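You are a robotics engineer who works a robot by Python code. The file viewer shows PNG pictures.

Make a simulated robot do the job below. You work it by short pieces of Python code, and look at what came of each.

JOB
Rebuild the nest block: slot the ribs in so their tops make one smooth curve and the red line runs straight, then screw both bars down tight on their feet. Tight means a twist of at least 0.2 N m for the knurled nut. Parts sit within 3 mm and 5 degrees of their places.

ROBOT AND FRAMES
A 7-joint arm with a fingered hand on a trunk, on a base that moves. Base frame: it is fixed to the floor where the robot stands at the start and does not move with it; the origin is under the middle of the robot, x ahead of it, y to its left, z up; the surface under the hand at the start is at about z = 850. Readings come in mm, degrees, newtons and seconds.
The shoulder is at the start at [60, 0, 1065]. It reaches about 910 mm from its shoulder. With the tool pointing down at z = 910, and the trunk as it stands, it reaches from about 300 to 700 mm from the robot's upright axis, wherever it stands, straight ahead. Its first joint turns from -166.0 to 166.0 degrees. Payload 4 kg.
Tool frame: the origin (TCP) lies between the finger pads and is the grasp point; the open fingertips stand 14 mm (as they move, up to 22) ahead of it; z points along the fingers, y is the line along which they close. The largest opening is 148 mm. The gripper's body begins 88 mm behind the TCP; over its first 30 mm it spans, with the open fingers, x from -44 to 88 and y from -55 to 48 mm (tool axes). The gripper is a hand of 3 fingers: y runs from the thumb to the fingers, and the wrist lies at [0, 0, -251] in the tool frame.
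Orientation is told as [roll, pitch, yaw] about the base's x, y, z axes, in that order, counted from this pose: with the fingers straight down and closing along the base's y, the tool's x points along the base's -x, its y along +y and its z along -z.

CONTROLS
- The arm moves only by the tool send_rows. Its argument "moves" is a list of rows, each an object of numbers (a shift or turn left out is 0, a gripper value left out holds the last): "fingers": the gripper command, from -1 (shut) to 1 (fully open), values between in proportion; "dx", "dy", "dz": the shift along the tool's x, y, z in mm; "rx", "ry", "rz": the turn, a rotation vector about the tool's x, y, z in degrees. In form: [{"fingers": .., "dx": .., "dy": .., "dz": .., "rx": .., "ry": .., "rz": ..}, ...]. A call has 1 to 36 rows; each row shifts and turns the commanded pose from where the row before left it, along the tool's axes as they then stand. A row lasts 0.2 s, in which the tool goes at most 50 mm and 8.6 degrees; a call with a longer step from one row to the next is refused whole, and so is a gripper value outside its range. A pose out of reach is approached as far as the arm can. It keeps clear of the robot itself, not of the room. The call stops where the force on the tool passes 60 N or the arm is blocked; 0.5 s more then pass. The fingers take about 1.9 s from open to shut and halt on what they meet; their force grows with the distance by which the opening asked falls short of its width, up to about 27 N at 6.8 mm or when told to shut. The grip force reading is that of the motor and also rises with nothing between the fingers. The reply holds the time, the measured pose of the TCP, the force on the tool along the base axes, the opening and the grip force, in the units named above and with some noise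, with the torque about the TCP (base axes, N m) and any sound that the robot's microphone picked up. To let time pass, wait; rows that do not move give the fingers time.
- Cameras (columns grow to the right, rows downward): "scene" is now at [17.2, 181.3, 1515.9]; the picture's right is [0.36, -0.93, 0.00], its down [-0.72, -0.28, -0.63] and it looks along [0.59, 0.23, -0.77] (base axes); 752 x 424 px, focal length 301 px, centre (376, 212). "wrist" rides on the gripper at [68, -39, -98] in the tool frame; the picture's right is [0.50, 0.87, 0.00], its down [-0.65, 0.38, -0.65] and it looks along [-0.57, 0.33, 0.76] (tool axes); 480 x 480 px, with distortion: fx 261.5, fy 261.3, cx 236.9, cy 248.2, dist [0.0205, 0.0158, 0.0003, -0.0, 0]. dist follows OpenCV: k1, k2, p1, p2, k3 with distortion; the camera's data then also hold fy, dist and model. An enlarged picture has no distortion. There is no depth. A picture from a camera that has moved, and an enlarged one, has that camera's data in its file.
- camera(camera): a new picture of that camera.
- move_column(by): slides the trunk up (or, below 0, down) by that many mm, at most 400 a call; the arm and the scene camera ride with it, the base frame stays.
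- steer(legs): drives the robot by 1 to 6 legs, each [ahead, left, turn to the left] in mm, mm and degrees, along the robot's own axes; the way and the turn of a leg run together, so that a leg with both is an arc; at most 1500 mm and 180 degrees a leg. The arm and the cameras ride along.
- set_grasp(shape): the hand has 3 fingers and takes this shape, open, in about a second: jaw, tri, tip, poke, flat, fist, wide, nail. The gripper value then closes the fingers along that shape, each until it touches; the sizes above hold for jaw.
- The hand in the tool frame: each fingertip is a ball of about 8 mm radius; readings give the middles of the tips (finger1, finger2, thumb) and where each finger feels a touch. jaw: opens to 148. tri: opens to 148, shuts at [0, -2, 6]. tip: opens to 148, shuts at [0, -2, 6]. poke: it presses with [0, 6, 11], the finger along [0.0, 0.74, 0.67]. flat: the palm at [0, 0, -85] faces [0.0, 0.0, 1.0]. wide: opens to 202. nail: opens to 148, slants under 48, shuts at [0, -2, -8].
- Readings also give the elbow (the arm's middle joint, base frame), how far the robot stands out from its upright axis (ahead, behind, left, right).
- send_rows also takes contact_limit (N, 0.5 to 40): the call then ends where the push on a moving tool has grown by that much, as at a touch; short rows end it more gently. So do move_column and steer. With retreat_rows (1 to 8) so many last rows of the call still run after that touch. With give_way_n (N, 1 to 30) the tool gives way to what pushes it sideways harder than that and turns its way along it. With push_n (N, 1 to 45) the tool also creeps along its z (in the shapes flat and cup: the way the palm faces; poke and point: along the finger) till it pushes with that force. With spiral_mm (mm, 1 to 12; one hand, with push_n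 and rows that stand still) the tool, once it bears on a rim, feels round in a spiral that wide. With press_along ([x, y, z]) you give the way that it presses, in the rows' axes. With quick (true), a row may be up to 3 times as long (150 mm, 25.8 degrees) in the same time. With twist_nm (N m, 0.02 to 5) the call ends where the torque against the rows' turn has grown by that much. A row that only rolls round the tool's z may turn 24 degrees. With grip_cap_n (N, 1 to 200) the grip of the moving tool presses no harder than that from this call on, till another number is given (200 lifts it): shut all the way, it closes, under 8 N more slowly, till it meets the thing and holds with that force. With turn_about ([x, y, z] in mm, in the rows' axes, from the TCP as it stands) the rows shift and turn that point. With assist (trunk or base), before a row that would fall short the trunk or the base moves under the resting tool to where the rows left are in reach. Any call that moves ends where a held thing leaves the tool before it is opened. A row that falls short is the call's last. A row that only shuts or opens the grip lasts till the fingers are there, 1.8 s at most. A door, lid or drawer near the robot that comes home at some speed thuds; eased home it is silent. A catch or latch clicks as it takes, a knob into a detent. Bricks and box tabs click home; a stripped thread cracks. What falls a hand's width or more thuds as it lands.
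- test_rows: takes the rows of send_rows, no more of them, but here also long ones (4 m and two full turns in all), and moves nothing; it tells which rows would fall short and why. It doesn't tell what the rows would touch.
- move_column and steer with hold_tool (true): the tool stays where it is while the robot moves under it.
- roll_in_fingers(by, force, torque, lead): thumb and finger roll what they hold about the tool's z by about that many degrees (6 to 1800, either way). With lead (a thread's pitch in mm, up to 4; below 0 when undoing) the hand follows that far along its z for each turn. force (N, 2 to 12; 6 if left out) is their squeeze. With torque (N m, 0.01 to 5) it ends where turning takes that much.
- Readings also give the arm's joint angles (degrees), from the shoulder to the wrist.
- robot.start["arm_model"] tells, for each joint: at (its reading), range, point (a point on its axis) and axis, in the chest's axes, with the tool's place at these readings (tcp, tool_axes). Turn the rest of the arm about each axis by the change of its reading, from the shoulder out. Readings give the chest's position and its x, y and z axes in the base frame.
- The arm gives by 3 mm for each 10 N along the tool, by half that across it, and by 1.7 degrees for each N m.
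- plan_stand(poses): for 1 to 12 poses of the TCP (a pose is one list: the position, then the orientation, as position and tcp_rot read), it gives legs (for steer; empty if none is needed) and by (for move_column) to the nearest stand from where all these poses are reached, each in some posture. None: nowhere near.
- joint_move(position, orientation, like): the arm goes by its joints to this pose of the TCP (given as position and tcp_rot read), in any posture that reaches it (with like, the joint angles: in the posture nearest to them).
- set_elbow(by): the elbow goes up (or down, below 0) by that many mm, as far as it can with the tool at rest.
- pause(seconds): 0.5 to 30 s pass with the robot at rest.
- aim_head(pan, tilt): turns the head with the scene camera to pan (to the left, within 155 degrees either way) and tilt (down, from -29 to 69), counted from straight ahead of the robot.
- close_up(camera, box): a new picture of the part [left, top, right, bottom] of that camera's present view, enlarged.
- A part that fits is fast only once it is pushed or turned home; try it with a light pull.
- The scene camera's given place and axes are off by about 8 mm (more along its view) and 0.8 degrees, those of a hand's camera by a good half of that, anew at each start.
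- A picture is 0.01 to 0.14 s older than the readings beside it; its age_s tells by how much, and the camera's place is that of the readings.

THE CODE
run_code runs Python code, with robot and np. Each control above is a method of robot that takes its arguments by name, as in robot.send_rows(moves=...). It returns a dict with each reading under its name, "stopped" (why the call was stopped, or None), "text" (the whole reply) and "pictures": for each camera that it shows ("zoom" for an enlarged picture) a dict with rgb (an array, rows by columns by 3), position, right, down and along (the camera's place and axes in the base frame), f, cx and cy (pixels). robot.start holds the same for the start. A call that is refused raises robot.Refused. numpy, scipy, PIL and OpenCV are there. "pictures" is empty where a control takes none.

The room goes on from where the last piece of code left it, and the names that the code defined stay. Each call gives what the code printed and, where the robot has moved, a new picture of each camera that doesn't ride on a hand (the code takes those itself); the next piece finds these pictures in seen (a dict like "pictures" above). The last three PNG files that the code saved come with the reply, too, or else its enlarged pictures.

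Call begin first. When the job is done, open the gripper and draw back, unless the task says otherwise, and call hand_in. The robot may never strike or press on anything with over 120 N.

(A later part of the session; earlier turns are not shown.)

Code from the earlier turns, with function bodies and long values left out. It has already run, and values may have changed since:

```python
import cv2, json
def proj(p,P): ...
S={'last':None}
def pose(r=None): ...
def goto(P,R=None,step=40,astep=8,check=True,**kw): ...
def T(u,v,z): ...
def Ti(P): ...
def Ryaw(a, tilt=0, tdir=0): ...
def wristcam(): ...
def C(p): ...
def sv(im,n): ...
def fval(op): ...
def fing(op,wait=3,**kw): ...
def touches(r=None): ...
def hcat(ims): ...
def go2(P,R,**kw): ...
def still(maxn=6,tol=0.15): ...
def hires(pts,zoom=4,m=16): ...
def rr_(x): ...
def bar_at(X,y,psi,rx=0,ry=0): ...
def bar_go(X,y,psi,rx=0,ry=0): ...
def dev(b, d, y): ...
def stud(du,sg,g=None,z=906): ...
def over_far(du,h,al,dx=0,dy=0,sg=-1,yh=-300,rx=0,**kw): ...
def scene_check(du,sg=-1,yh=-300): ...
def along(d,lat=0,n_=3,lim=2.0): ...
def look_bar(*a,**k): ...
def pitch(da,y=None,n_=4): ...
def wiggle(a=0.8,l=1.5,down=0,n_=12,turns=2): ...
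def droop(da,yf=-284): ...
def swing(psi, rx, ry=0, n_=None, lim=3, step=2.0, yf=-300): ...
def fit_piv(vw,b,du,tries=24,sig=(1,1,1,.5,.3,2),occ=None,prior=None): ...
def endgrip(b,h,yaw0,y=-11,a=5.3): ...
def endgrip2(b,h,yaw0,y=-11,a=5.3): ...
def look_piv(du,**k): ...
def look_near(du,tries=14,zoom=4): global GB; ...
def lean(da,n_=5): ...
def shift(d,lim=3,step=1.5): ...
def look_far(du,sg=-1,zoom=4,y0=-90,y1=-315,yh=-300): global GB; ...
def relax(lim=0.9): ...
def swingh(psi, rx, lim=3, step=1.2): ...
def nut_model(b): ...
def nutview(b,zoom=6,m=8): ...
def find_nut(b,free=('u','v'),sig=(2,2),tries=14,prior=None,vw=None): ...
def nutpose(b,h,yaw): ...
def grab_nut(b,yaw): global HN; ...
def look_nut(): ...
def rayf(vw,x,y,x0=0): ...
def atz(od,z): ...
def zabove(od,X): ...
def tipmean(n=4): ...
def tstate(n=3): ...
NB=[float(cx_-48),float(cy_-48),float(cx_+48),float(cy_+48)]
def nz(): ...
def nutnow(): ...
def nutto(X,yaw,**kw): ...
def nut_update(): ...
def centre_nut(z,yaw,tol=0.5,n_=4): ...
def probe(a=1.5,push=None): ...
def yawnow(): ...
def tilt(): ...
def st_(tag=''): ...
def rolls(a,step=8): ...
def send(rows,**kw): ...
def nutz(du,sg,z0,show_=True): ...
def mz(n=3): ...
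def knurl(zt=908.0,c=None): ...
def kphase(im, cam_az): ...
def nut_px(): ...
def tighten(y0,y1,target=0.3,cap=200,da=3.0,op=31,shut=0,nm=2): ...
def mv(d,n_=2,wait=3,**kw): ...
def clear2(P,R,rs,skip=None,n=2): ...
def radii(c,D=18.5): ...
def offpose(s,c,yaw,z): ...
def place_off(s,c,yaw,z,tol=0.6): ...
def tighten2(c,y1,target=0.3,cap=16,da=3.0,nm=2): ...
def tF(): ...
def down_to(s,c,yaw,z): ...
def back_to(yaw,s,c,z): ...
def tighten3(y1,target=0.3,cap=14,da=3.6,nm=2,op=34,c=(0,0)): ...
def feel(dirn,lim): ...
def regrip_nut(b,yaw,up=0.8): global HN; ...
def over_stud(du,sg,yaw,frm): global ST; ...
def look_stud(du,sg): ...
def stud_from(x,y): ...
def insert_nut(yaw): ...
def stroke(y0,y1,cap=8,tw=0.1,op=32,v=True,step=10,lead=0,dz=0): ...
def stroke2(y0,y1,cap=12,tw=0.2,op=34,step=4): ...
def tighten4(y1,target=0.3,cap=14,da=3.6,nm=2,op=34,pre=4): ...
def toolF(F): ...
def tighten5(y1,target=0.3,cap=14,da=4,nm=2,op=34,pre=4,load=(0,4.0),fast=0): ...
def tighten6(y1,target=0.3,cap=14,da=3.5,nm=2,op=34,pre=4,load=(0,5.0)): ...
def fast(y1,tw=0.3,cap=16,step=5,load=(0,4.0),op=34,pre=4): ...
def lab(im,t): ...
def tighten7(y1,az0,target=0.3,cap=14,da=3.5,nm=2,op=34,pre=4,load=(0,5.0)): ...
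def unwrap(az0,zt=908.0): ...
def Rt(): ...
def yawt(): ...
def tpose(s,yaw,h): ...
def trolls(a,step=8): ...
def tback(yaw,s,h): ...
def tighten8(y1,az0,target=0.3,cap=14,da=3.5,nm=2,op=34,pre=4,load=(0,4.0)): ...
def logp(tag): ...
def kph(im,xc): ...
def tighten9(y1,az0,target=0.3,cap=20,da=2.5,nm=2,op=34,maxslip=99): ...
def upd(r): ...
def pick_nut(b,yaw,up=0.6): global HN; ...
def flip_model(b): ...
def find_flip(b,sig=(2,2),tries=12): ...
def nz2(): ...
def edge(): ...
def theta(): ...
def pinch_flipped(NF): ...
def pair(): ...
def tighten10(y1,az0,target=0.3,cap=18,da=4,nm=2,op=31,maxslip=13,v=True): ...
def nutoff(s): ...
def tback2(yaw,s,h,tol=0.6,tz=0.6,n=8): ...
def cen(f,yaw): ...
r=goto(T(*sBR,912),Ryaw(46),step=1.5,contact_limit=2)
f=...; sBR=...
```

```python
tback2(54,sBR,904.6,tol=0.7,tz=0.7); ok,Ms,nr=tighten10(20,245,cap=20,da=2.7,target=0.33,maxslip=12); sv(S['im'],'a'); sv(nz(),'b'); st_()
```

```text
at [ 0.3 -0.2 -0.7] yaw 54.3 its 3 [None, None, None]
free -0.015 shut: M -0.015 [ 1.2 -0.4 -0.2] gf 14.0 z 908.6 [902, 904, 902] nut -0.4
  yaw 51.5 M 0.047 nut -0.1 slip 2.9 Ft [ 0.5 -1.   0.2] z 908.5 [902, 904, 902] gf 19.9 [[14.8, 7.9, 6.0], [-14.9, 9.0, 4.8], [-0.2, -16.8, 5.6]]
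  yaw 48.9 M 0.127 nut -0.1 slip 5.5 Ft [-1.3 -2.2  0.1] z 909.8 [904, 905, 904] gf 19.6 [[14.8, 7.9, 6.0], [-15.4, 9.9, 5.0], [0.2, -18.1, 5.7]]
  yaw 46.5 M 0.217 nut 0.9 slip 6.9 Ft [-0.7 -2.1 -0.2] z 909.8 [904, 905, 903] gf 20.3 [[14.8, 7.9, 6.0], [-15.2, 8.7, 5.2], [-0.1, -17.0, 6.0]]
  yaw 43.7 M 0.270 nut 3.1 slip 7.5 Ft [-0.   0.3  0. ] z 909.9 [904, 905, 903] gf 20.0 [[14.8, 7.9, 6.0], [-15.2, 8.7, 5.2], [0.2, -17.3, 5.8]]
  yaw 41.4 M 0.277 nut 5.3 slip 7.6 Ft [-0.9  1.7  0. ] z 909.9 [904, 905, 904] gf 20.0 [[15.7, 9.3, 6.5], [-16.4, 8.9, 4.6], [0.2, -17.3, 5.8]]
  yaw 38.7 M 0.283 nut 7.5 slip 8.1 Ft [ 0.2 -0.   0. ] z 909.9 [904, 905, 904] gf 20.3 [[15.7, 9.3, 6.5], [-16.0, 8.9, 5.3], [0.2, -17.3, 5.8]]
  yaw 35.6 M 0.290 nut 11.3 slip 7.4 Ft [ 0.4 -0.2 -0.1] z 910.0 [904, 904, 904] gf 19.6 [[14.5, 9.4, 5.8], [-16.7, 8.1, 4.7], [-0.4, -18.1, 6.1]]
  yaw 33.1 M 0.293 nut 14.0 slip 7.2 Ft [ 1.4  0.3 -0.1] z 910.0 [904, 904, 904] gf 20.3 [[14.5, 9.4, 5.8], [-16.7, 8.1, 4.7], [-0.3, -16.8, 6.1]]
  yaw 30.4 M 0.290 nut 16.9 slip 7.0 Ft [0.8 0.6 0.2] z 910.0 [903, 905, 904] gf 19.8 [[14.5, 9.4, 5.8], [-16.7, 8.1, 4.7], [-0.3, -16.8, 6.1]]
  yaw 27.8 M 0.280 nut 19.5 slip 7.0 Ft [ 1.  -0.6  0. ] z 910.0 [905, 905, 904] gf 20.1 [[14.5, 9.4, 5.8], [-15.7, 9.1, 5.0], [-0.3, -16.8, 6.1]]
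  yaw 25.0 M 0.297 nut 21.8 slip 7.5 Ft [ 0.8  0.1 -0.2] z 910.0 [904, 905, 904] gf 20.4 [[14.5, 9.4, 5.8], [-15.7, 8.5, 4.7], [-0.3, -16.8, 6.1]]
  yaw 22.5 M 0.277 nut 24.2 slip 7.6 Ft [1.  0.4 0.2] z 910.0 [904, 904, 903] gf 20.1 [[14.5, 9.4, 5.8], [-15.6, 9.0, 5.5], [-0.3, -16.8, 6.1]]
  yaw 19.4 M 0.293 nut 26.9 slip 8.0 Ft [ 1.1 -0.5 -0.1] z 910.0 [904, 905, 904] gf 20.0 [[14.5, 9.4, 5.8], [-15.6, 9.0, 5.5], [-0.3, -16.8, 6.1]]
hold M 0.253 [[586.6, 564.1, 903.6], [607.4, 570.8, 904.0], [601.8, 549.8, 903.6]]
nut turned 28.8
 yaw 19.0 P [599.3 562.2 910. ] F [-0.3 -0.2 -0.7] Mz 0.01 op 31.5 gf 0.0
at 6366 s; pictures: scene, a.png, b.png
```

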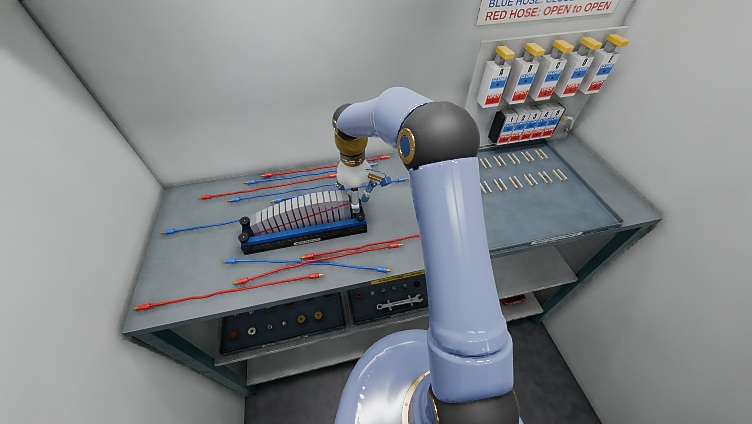

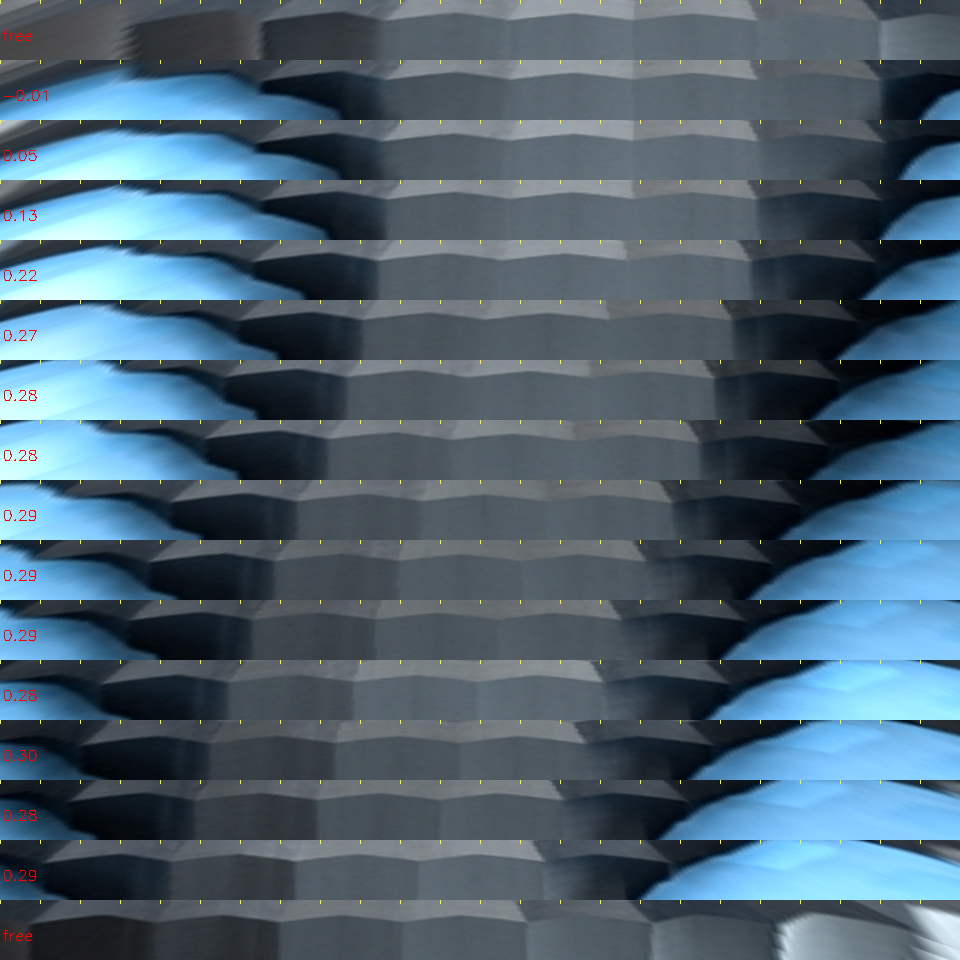

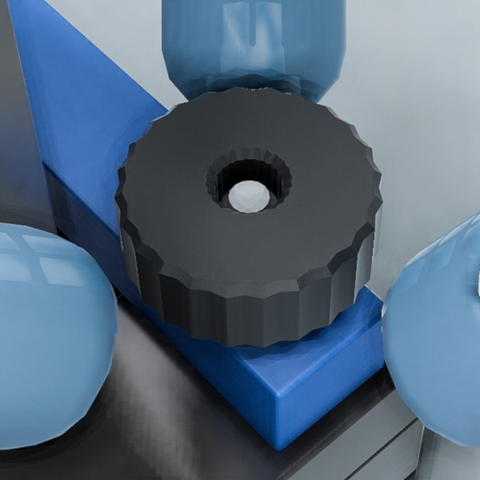

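```python
tback2(54,sBR,904.6,tol=0.7,tz=0.7); ok,Ms,nr=tighten10(22,245,cap=20,da=2.7,target=0.335,maxslip=11); sv(S['im'],'a'); sv(nz(),'b'); st_()
```

```text
at [-0.8 -0.5 -2.6] yaw 54.0 its 7 [None, None, None]
free -0.010 shut: M 0.000 [ 0.2 -2.6  0.2] gf 19.9 z 909.8 [905, 905, 904] nut -0.2
  yaw 51.3 M 0.073 nut 0.0 slip 2.7 Ft [-1.3 -2.5  0.2] z 909.8 [905, 905, 905] gf 20.2 [[15.8, 8.2, 4.9], [-14.8, 9.9, 4.8], [-0.2, -17.3, 5.9]]
  yaw 48.9 M 0.150 nut 0.2 slip 4.9 Ft [-0.8 -2.2  0.3] z 909.8 [905, 905, 905] gf 19.8 [[14.8, 7.4, 4.5], [-14.8, 9.9, 4.8], [0.0, -17.3, 6.0]]
  yaw 46.4 M 0.237 nut 1.3 slip 6.3 Ft [-0.6 -2.5 -0.1] z 909.9 [905, 905, 904] gf 19.8 [[14.8, 7.4, 4.5], [-15.4, 9.0, 4.9], [0.0, -17.3, 6.0]]
  yaw 43.8 M 0.303 nut 3.2 slip 7.0 Ft [-1.7 -2.3  0.1] z 909.8 [905, 904, 903] gf 20.0 [[14.8, 7.4, 4.5], [-15.5, 8.7, 5.5], [0.0, -17.3, 6.0]]
  yaw 41.1 M 0.317 nut 7.1 slip 5.8 Ft [-1.  -2.2  2. ] z 910.1 [906, 905, 904] gf 20.2 [[15.0, 7.7, 5.7], [-16.0, 7.3, 4.9], [0.0, -17.3, 6.0]]
  yaw 38.5 M 0.340 nut 8.4 slip 7.1 Ft [-0.1 -2.2  2.9] z 910.3 [906, 904, 904] gf 20.2 [[15.0, 7.7, 5.7], [-16.1, 7.5, 5.6], [0.0, -17.3, 6.0]]
  yaw 35.6 M 0.333 nut 10.4 slip 8.0 Ft [-0.6 -2.1  0.6] z 910.1 [905, 904, 903] gf 20.2 [[15.0, 7.7, 5.7], [-15.9, 8.7, 5.8], [0.0, -17.3, 6.0]]
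hold M 0.278 [[586.5, 559.4, 905.6], [604.9, 572.6, 904.4], [604.6, 549.0, 904.3]]
nut turned 13.1
 yaw 35.0 P [599.1 562.8 910.6] F [ 0.7 -0.3 -0.4] Mz -0.01 op 32.0 gf 0.0
at 6402 s; pictures: scene, a.png, b.png
```

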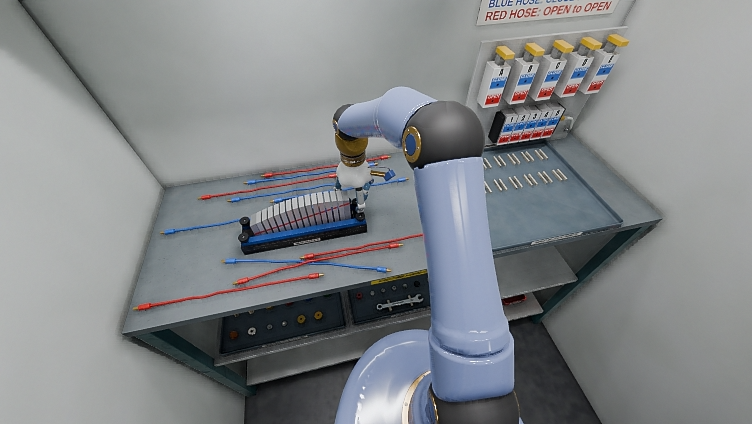

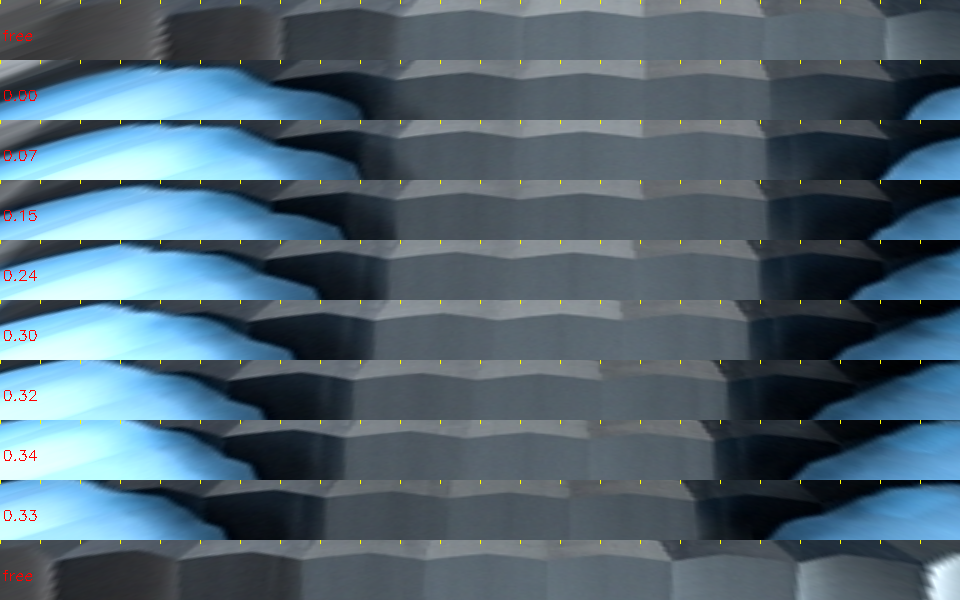

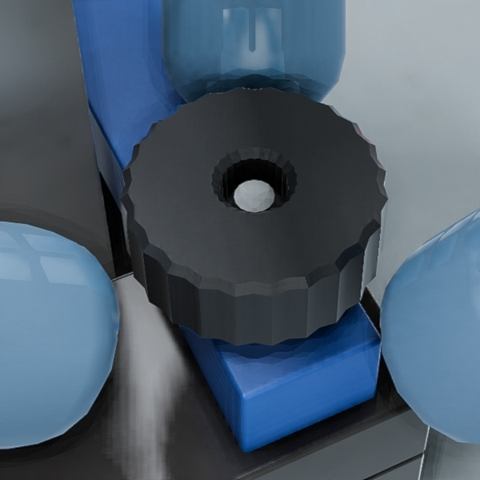

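```python
for y in (-12,-17,-24,-31,-38,-45,-52,-58): print(y,clear2(T(*stud(-27,-1)[:2],910.5),Ryaw(y),(22.5,22.5,22.5),skip=(-27,-1),n=3))
r=goto(T(sBR[0],sBR[1],932),Ryaw(35),step=3,astep=1,contact_limit=3); st_()
go2(T(595,522,942),Ryaw(35),vmax=10); go2(T(545,520,942),Ryaw(-35),vmax=10,amax=6); go2(T(544.5,561.5,933),Ryaw(-35),vmax=8)
o,f=nutoff((544.3,561.3)); print(f['u'],f['v'],f['n']); sv(S['ov'],'a'); st_()
```

```text
-12 [(-2.3, 'endR', 10), (2.8, 'nut27,-1', 12), (5.6, 'bar-27', 2)]
-17 [(1.4, 'nut27,-1', 12), (2.0, 'endR', 10), (4.7, 'bar-27', 2)]
-24 [(0.1, 'nut27,-1', 12), (3.5, 'bar-27', 2), (8.2, 'endR', 10)]
-31 [(-0.2, 'nut27,-1', 12), (2.6, 'bar-27', 2), (10.4, 'endR', 2)]
-38 [(0.6, 'nut27,-1', 12), (2.2, 'bar-27', 2), (7.5, 'endR', 2)]
-45 [(2.2, 'bar-27', 2), (2.4, 'nut27,-1', 12), (4.5, 'endR', 2)]
-52 [(1.5, 'endR', 2), (2.2, 'bar-27', 2), (3.4, 'f3', 0)]
-58 [(-2.2, 'f3', 0), (-1.9, 'b2', 0), (-1.3, 'endR', 1)]
 yaw 35.0 P [596.4 562.6 932.2] F [ 0.9 -0.4 -0.6] Mz 0.01 op 31.9 gf 0.0 
545.9436907785712 560.2960385539371 50
 yaw -35.1 P [544.5 560.5 933.9] F [-0.1  0.  -0.1] Mz 0.01 op 31.9 gf 0.0
at 6415 s; pictures: scene, a.png
```

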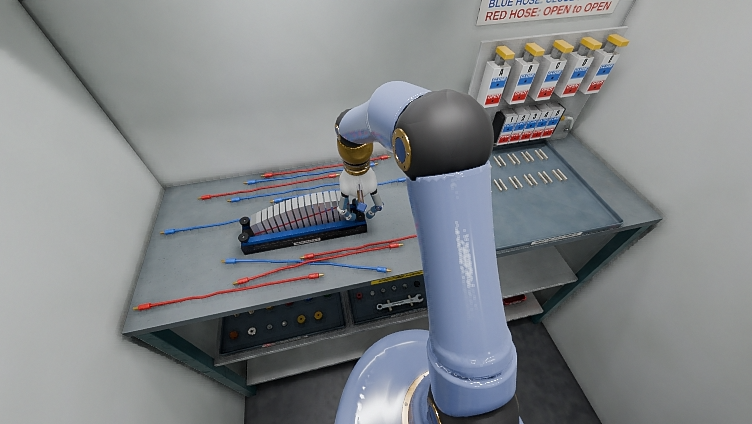

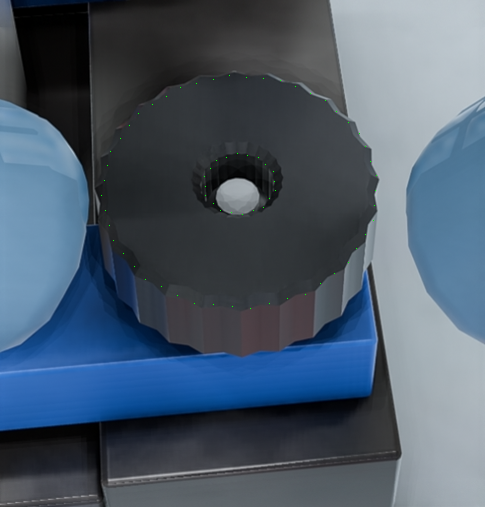

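```python
sFR=cen(f,-35)+[-0.7,0]; print(sFR)
r=goto(T(*sFR,925),Ryaw(-42),step=3,astep=2,contact_limit=2); still()
r=goto(T(*sFR,912),Ryaw(-42),step=1.5,contact_limit=2); still(); st_(); print(touches())
if not r['stopped']:
    o,f=nutoff(sFR); print(f['u'],f['v'],f['n']); sFR=cen(f,-35); print(sFR)
    tback2(-21,sFR,904.7,tol=0.7,tz=0.7); ok,Ms,nr=tighten10(-50,175,cap=20,da=2.5,target=0.31,maxslip=22); sv(S['im'],'a'); sv(nz(),'b'); st_()
```

```text
[545.81 560.75]
 yaw -42.0 P [545.2 558.9 909.9] F [-0.5 -0.1  0. ] Mz -0.03 op 31.9 gf 0.1 
[None, None, None]
543.9979697065861 559.2624826632552 54
[544.56 559.72]
at [0.6 0.5 0.3] yaw -21.1 its 7 [None, None, None]
free 0.015 shut: M -0.010 [ 1.2 -1.1 -0.2] gf 14.1 z 911.3 [905, 906, 907] nut -0.3
  yaw -23.6 M -0.003 nut -0.3 slip 2.7 Ft [ 0.4 -0.4 -0.4] z 911.1 [905, 907, 906] gf 13.9 [[16.8, 9.6, 6.3], [-14.4, 8.0, 5.1], [-0.6, -15.3, 5.5]]
  yaw -26.1 M 0.003 nut 0.5 slip 4.4 Ft [-0.1 -0.3 -1. ] z 911.1 [905, 906, 906] gf 14.1 [[16.8, 9.6, 6.3], [-15.3, 10.1, 5.4], [-0.6, -15.3, 5.5]]
  yaw -28.4 M 0.063 nut -0.1 slip 7.3 Ft [ 0.4 -0.6  0.2] z 911.1 [906, 906, 906] gf 19.9 [[16.3, 9.3, 5.5], [-15.3, 10.1, 5.4], [-0.6, -15.3, 5.5]]
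  yaw -30.9 M 0.100 nut 0.0 slip 9.7 Ft [ 0.1 -0.8  0. ] z 909.4 [904, 904, 904] gf 20.3 [[16.3, 9.3, 5.5], [-15.1, 9.9, 4.8], [-0.6, -15.3, 5.5]]
  yaw -33.3 M 0.123 nut 2.0 slip 10.1 Ft [ 0.8 -0.1  0. ] z 909.5 [904, 904, 904] gf 21.0 [[16.2, 8.0, 6.1], [-14.6, 9.8, 5.7], [-0.6, -15.3, 5.5]]
  yaw -35.8 M 0.207 nut 4.5 slip 10.1 Ft [ 0.7  0.5 -0.3] z 910.0 [905, 906, 905] gf 20.3 [[16.2, 8.0, 6.1], [-14.6, 9.8, 5.7], [-0.6, -15.3, 5.5]]
  yaw -38.1 M 0.233 nut 8.5 slip 8.4 Ft [ 0.3 -0.2  0.1] z 910.3 [905, 905, 906] gf 20.2 [[16.2, 8.0, 6.1], [-16.4, 7.7, 4.7], [-0.6, -15.3, 5.5]]
SLIP [[14.2, 11.8, 5.2], [-9.3, -9.8, -1.7], [-0.9, -13.2, 3.4]]
nut turned 14.9
 yaw -41.3 P [537.6 558.6 910.5] F [-2.9 -1.1  1.2] Mz -0.08 op 27.7 gf 0.1
at 6454 s; pictures: scene, a.png, b.png
```

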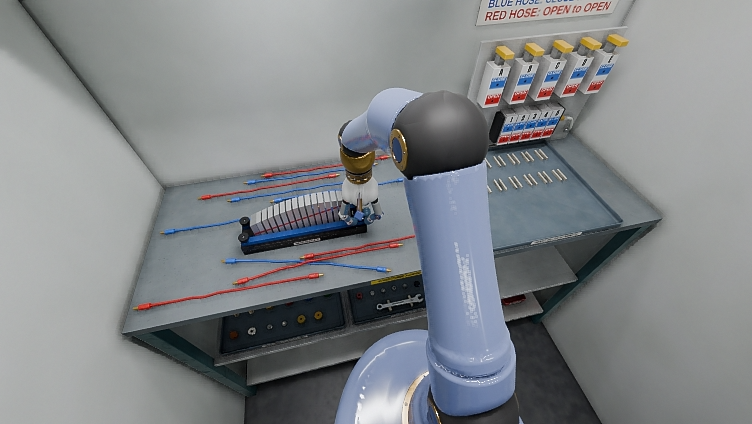

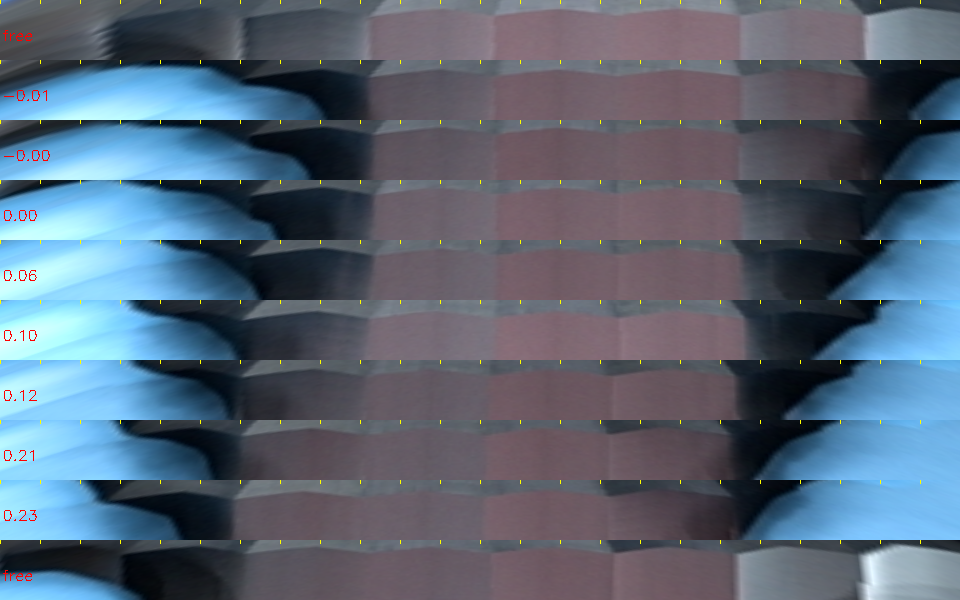

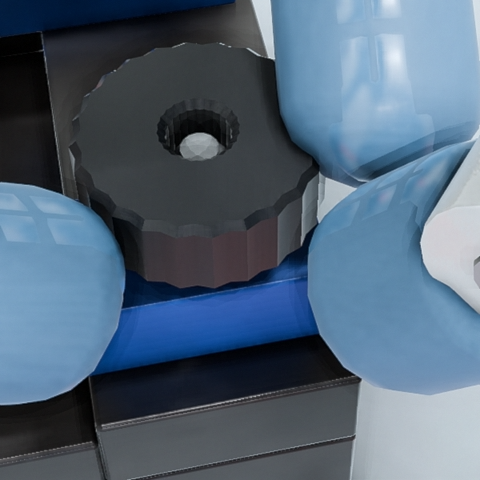

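```python
tstate(2); print(touches())
shift([3.5,0.6,1.0],lim=5,step=1); tstate(1); st_(); print(touches())
shift([3.0,0.5,0.5],lim=5,step=1); tstate(1); st_(); print(touches()); sv(nz(),'a'); sv(wristcam()['rgb'][::-1,::-1],'b')
```

```text
t 6455.2 op 27.9 gf 0.1 tips [[16.1, 14.5, 4.0], [-14.4, -7.4, -1.8], [0.4, -16.0, 3.2]] touch [[nan, nan, nan], [-14.2, -0.4, 1.2], [nan, nan, nan]]
[None, [548.1, 547.3, 911.2], None]
t 6457.6 op 29.5 gf 0.1 tips [[16.5, 15.3, 5.3], [-11.4, -8.7, -2.8], [-0.5, -16.5, 2.7]] touch [[12.9, 9.8, 5.1], [-7.7, -6.7, 0.3], [0.8, -10.6, 3.0]]
 yaw -41.3 P [547.3 558.6 910.3] F [-3.7 -3.4  0.1] Mz 0.02 op 29.5 gf 0.1 
[[544.0, 574.5, 905.2], [548.6, 548.5, 910.0], [539.6, 551.2, 907.4]]
t 6460.0 op 29.9 gf 0.1 tips [[17.1, 13.1, 5.8], [-14.3, -6.0, -1.3], [-0.5, -16.5, 2.7]] touch [[12.4, 8.7, 4.7], [-8.1, -2.4, 1.7], [0.2, -10.5, 2.3]]
 yaw -41.3 P [548.3 558.3 912.2] F [-10.4  -5.1  -1.2] Mz 0.03 op 29.9 gf 0.1 
[[544.7, 573.0, 907.5], [552.8, 551.1, 910.5], [541.2, 550.5, 910.0]]
at 6460 s; pictures: scene, a.png, b.png
```

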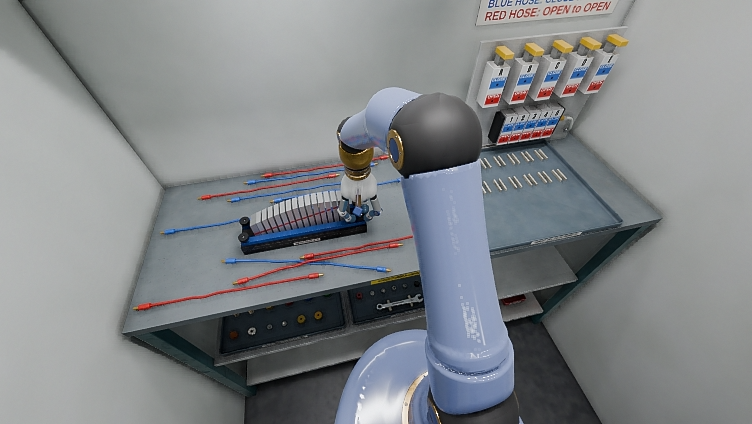

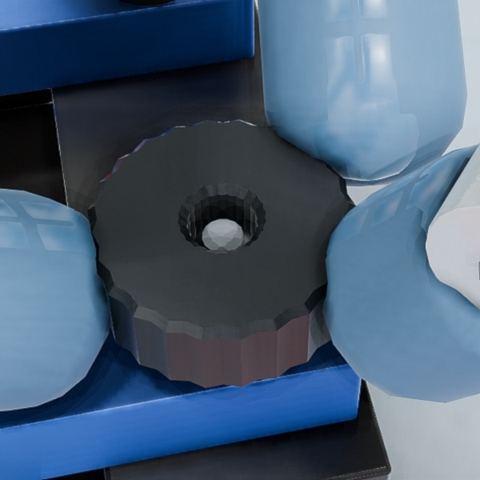

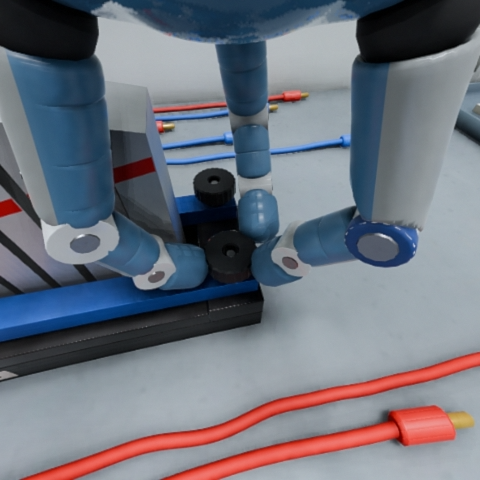

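```python
shift([-6,-0.5,1.0],lim=8,step=1.5); tstate(1); st_()
shift([0,0,8],lim=6,step=1.5); tstate(1); st_()
shift([0,0,8],lim=6,step=1.5); tstate(1); st_(); print(touches()); sv(nz(),'a')
```

```text
t 6462.4 op 28.8 gf 0.0 tips [[16.9, 14.6, 5.5], [-14.3, -6.0, -1.3], [0.2, -14.9, 1.0]] touch [[13.0, 11.2, 4.7], [-7.9, -4.1, 1.3], [1.2, -9.6, 2.5]]
 yaw -41.4 P [545.2 558.9 911.1] F [-2.6 -4.7 -3.2] Mz -0.03 op 28.8 gf 0.0 
t 6465.2 op 30.3 gf 0.1 tips [[17.0, 13.6, 5.2], [-17.4, 2.4, 2.3], [-0.7, -19.2, 3.5]] touch [[nan, nan, nan], [nan, nan, nan], [nan, nan, nan]]
 yaw -41.4 P [546.2 560.4 920.5] F [ 0.5 -0.1  0.2] Mz 0.01 op 30.3 gf 0.1 
t 6468.0 op 31.9 gf 0.1 tips [[20.6, 12.3, 6.0], [-20.2, 10.4, 5.7], [0.3, -23.2, 5.5]] touch [[nan, nan, nan], [nan, nan, nan], [nan, nan, nan]]
 yaw -41.4 P [544.7 559.7 928.6] F [-0.1  0.  -0.2] Mz -0.03 op 31.9 gf 0.1 
[None, None, None]
at 6468 s; pictures: scene, a.png
```

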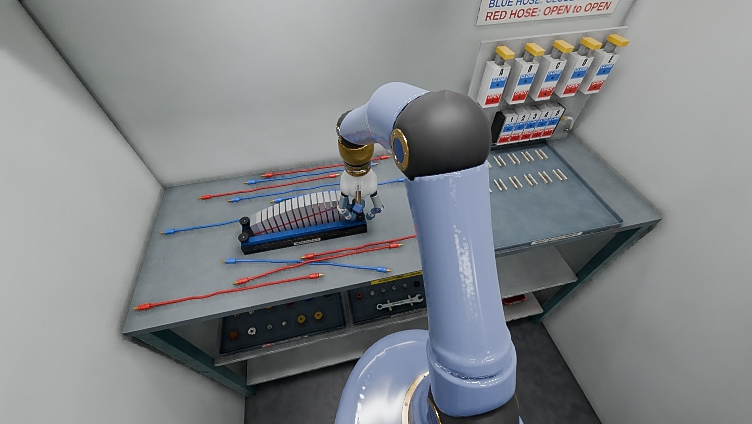

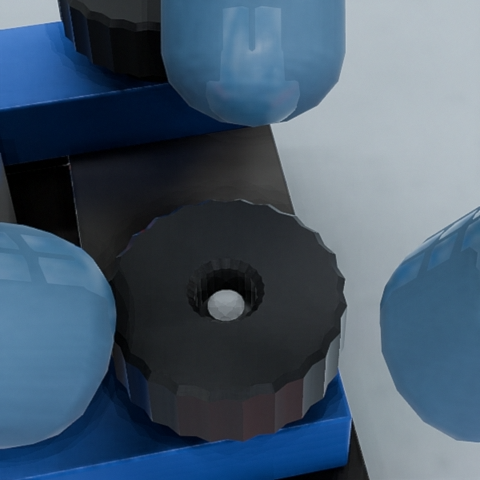

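```python
still(); p=C(robot.close_up(camera='wrist',box=NB)['pictures']['zoom']); im=p['rgb'][::-1,::-1]; 
sv(cv2.resize(np.clip(im*1.6,0,255).astype(np.uint8),None,fx=2,fy=2,interpolation=cv2.INTER_CUBIC),'a'); st_()
print(atz(rayf(p,226,287),908),atz(rayf(p,226,305),906))
o,f=nutoff((545,561.5)); print(f['u'],f['v'],f['n']); sv(S['ov'],'b')
```

```text
yaw -41.3 P [545.7 559.7 929.1] F [0.2 0.4 0.3] Mz -0.01 op 31.9 gf 0.0 
[546.24 561.24 908.  ] [545.29 561.46 906.  ]
545.3620017852348 561.2541636029945 57
at 6469 s; pictures: scene, a.png, b.png
```

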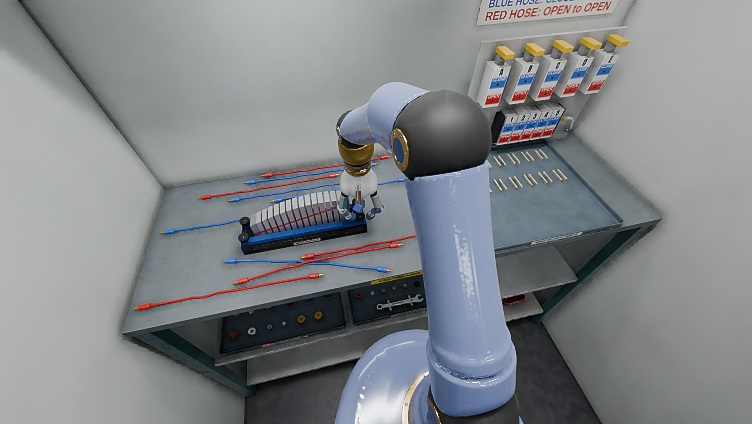

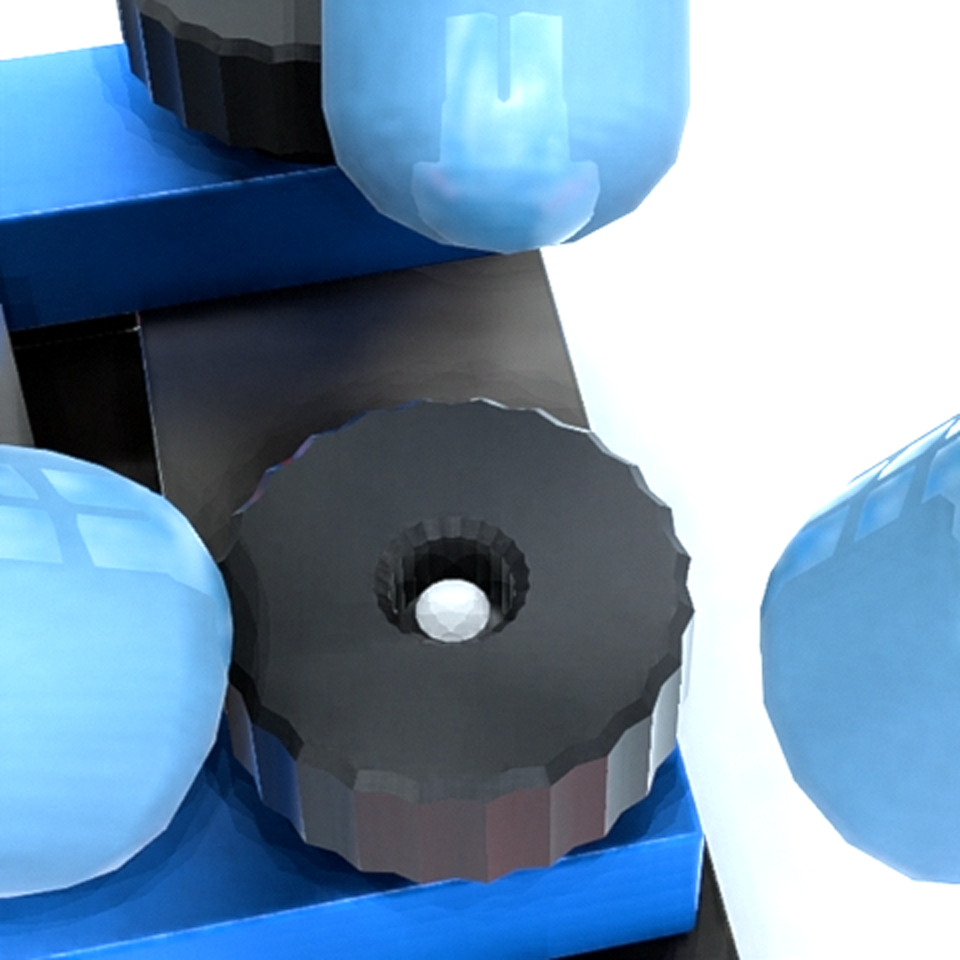

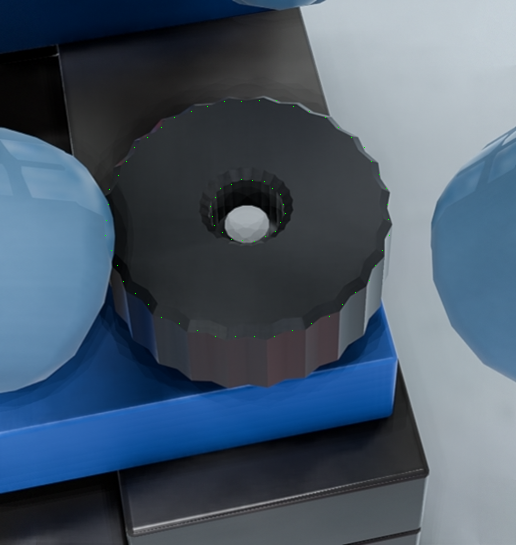

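```python
def tipc():
    A=[robot.pause(seconds=0.5)['fingertips'] for i in range(2)]; A=np.mean(A,0); E=np.array([[.866,.5],[-.866,.5],[0,-1]]); r_=(A[:,:2]*E).sum(1); return (2/3)*(r_[:,None]*E).sum(0),r_
sFR=np.array([545.8,561.7])
r=goto(T(*sFR,924),Ryaw(-42),step=3,astep=2,contact_limit=2); still()
r=goto(T(*sFR,912),Ryaw(-42),step=1.5,contact_limit=2); still(); st_(); print(touches())
if not r['stopped']:
    for k in range(2):
        tback2(-27,sFR,904.7,tol=0.7,tz=0.7); send([{'fingers':-1}]+[{}]*4,grip_cap_n=6); c_,r_=tipc(); still(); P,R=pose(); X=Ti(P+R@np.array([c_[0],c_[1],0])); print('tips c',c_.round(1),r_.round(1),'P',Ti(P).round(1),'nut',X.round(1)); st_(); im=nz()
        send([{'fingers':fval(31)}]+[{}]*3)
    sv(im,'a')
```

```text
yaw -41.8 P [546.7 562.3 913.6] F [ 0.5 -0.1 -0.1] Mz 0.0 op 31.9 gf 0.0 
[None, None, None]
at [-0.3  0.  -0.4] yaw -27.1 its 2 [None, [586.6, 562.9, 910.0], None]
tips c [1.3 0.1] [19.6 17.3 18.4] P [545.8 561.8 909.7] nut [544.6 562.4 909.7]
 yaw -27.2 P [545.8 561.8 909.7] F [-0.5  0.2 -0.1] Mz -0.01 op 22.3 gf 3.9 
at [-0.2 -0.  -0.6] yaw -27.1 its 0 [None, [586.4, 563.7, 909.6], None]
tips c [1.  0.6] [19.2 17.5 17.5] P [545.7 561.7 909.8] nut [545.1 562.6 909.8]
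 yaw -27.2 P [545.7 561.7 909.8] F [-1.2  0.5  0.1] Mz -0.02 op 20.8 gf 4.5
at 6489 s; pictures: scene, a.png
```

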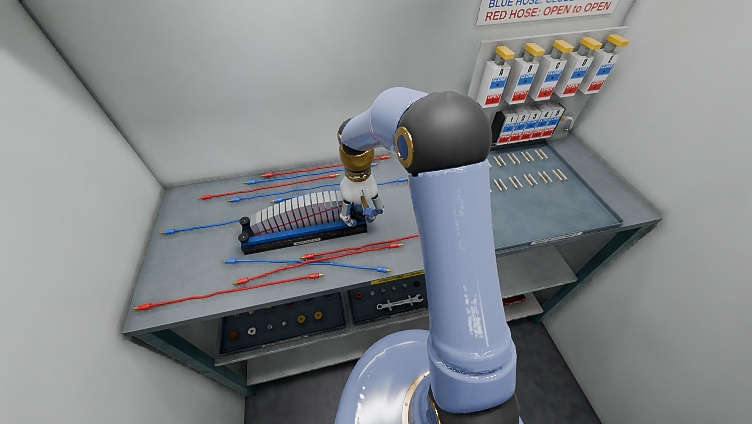

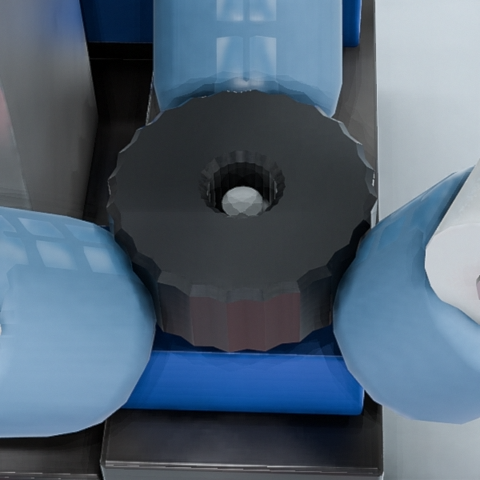

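```python
sFR=np.array([545.3,562.2]); fing(28.5,3)
tback2(-26,sFR,904.8,tol=0.7,tz=0.7); ok,Ms,nr=tighten10(-50,175,cap=20,da=2.3,target=0.31,maxslip=14,op=29); sv(S['im'],'a'); sv(nz(),'b'); st_()
```

```text
at [-0.9 -0.7 -0.6] yaw -26.2 its 7 [None, None, None]
free 0.000 shut: M -0.075 [ 0.7 -1.5 -0.2] gf 19.9 z 910.0 [905, 905, 904] nut -0.8
  yaw -28.5 M 0.013 nut -1.5 slip 3.7 Ft [-0.4 -1.1 -0.1] z 910.0 [905, 905, 904] gf 19.5 [[16.3, 8.0, 4.9], [-14.7, 9.2, 5.1], [0.0, -16.8, 6.7]]
  yaw -30.7 M 0.040 nut -0.6 slip 5.0 Ft [-3.  -0.3  0.3] z 910.3 [905, 905, 904] gf 20.0 [[16.3, 8.0, 4.9], [-14.7, 9.2, 5.1], [0.0, -16.8, 6.7]]
  yaw -33.0 M 0.143 nut 1.9 slip 4.8 Ft [-2.5 -0.5 -0.1] z 910.4 [906, 904, 904] gf 20.0 [[16.3, 8.0, 4.9], [-14.7, 9.7, 5.3], [0.0, -16.8, 6.7]]
  yaw -35.2 M 0.160 nut 1.0 slip 7.9 Ft [-2.8 -1.1  0.2] z 910.3 [905, 905, 904] gf 20.0 [[16.3, 8.0, 4.9], [-14.7, 9.7, 5.3], [0.0, -16.8, 6.7]]
  yaw -37.3 M 0.213 nut 1.7 slip 9.3 Ft [-2.4  0.1  0. ] z 910.3 [906, 904, 904] gf 20.0 [[16.3, 8.0, 4.9], [-14.7, 8.4, 5.8], [0.0, -16.8, 6.7]]
  yaw -39.6 M 0.267 nut 1.5 slip 11.8 Ft [-2.6  0.5  0.1] z 910.4 [905, 905, 905] gf 20.1 [[16.3, 8.0, 4.9], [-14.7, 8.4, 5.8], [0.0, -16.8, 6.7]]
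  yaw -41.8 M 0.330 nut 1.7 slip 13.8 Ft [-3.4 -1.1 -0.3] z 910.5 [906, 904, 905] gf 20.2 [[16.3, 8.0, 4.9], [-14.5, 8.8, 6.3], [0.0, -16.8, 6.7]]
  yaw -44.0 M 0.357 nut 2.8 slip 14.9 Ft [-3.  -0.5 -0.1] z 910.5 [906, 906, 904] gf 20.1 [[16.3, 8.0, 4.9], [-15.5, 9.5, 4.8], [0.0, -16.8, 6.7]]
hold M 0.410 [[543.8, 573.4, 905.2], [557.9, 556.2, 905.8], [537.0, 553.0, 904.4]]
nut turned 2.5
 yaw -44.5 P [544.1 563.2 910.7] F [ 0.3 -0.5 -0.3] Mz 0.01 op 30.0 gf 0.0
at 6524 s; pictures: scene, a.png, b.png
```

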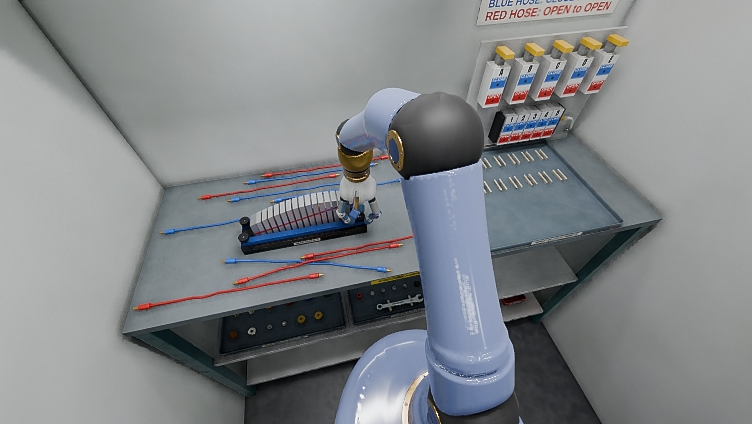

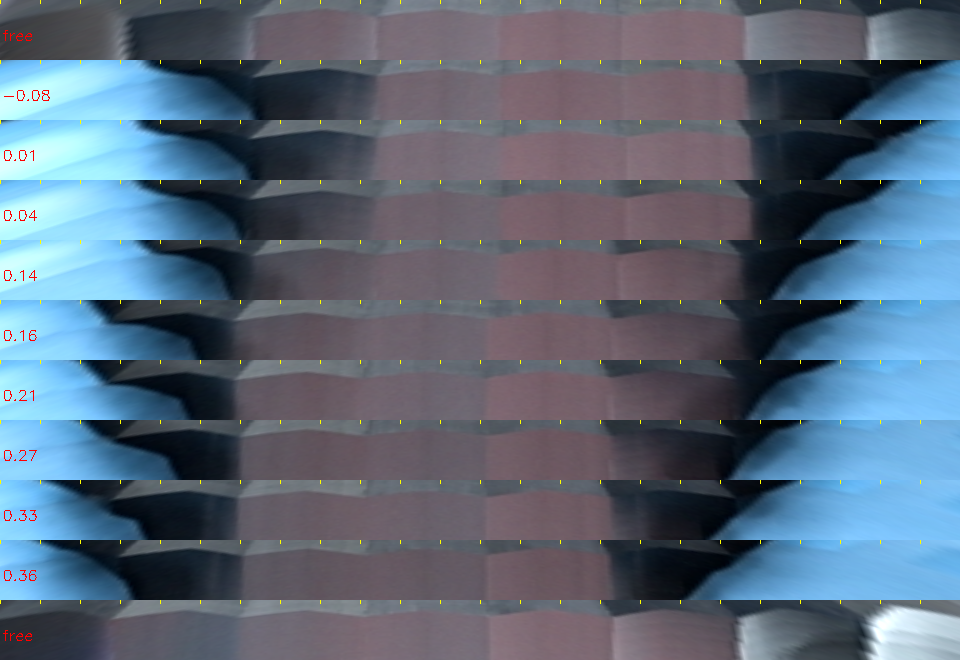

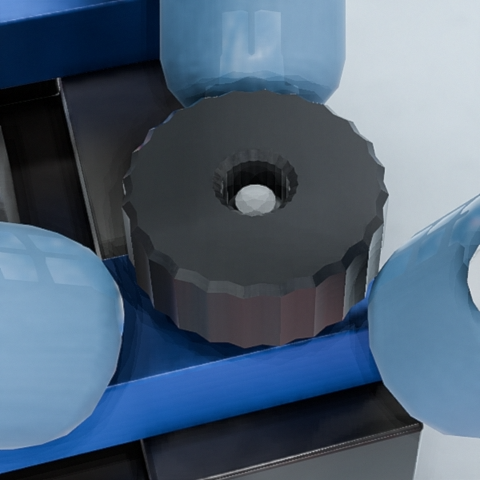

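```python
def holepic(s,tag,n=3):
    still(); out=[]
    for i in range(n):
        vw=hires([T(s[0]+a_,s[1]+b_,908) for a_ in (-5,5) for b_ in (-5,5)],zoom=6,m=2); out.append(vw)
    HP[tag]=out; im=np.mean([v['rgb'].astype(float) for v in out if v['rgb'].shape==out[0]['rgb'].shape],0)[::-1,::-1]
    g=(255*(im/255)**0.55).astype(np.uint8); print(tag,g.shape,Ti(pose()[0]).round(1),out[0]['f']); return cv2.resize(g,None,fx=3,fy=3,interpolation=cv2.INTER_CUBIC)
HP={}
goto(T(*sFR,914),Ryaw(-42),step=1.5,contact_limit=3); a=holepic((545.2,561.8),'FR')
r=goto(T(sFR[0],sFR[1],932),Ryaw(-40),step=3,astep=1,contact_limit=3); st_()
go2(T(545,520,942),Ryaw(-35),vmax=10); go2(T(595,522,942),Ryaw(40),vmax=10,amax=6); go2(T(*sBR,930),Ryaw(44),vmax=8); still()
r=goto(T(*sBR,914),Ryaw(44),step=1.5,contact_limit=2); b=holepic((598.1,561.7),'BR'); sv(hcat([a,b]),'a')
```

```text
FR (480, 480, 3) [546.8 560.9 915.3] 1569.8
 yaw -40.2 P [544.2 561.9 930. ] F [-0.   0.7  0.1] Mz -0.02 op 30.0 gf 0.0 
BR (480, 480, 3) [597.2 562.9 915.4] 1569.8
at 6542 s; pictures: scene
```

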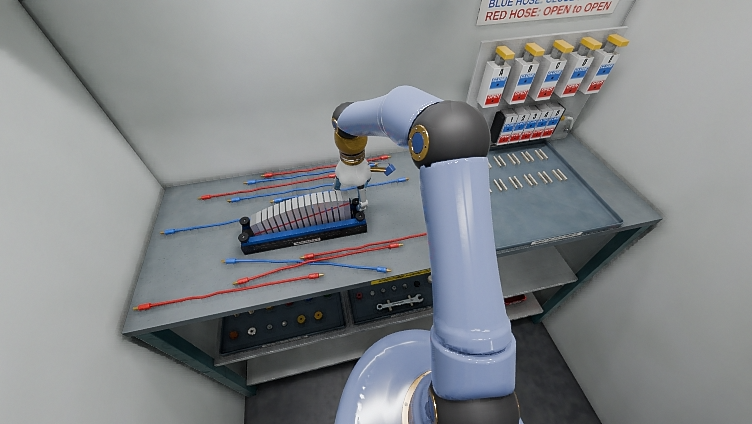

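```python
def crop(tag,s,k=5,w=62):
    vw=HP[tag][0]; im=vw['rgb'].astype(float); q=proj(vw,T(s[0],s[1],908)); x,y=int(q[0]),int(q[1])
    c_=im[y-w:y+w,x-w:x+w][::-1,::-1]; g=(255*(c_/255)**0.5).astype(np.uint8); return cv2.resize(g,None,fx=k,fy=k,interpolation=cv2.INTER_CUBIC)
sv(hcat([crop('FR',(545.2,561.8)),crop('BR',(598.1,561.7))]),'a')
```

```text
at 6542 s; pictures: a.png
```

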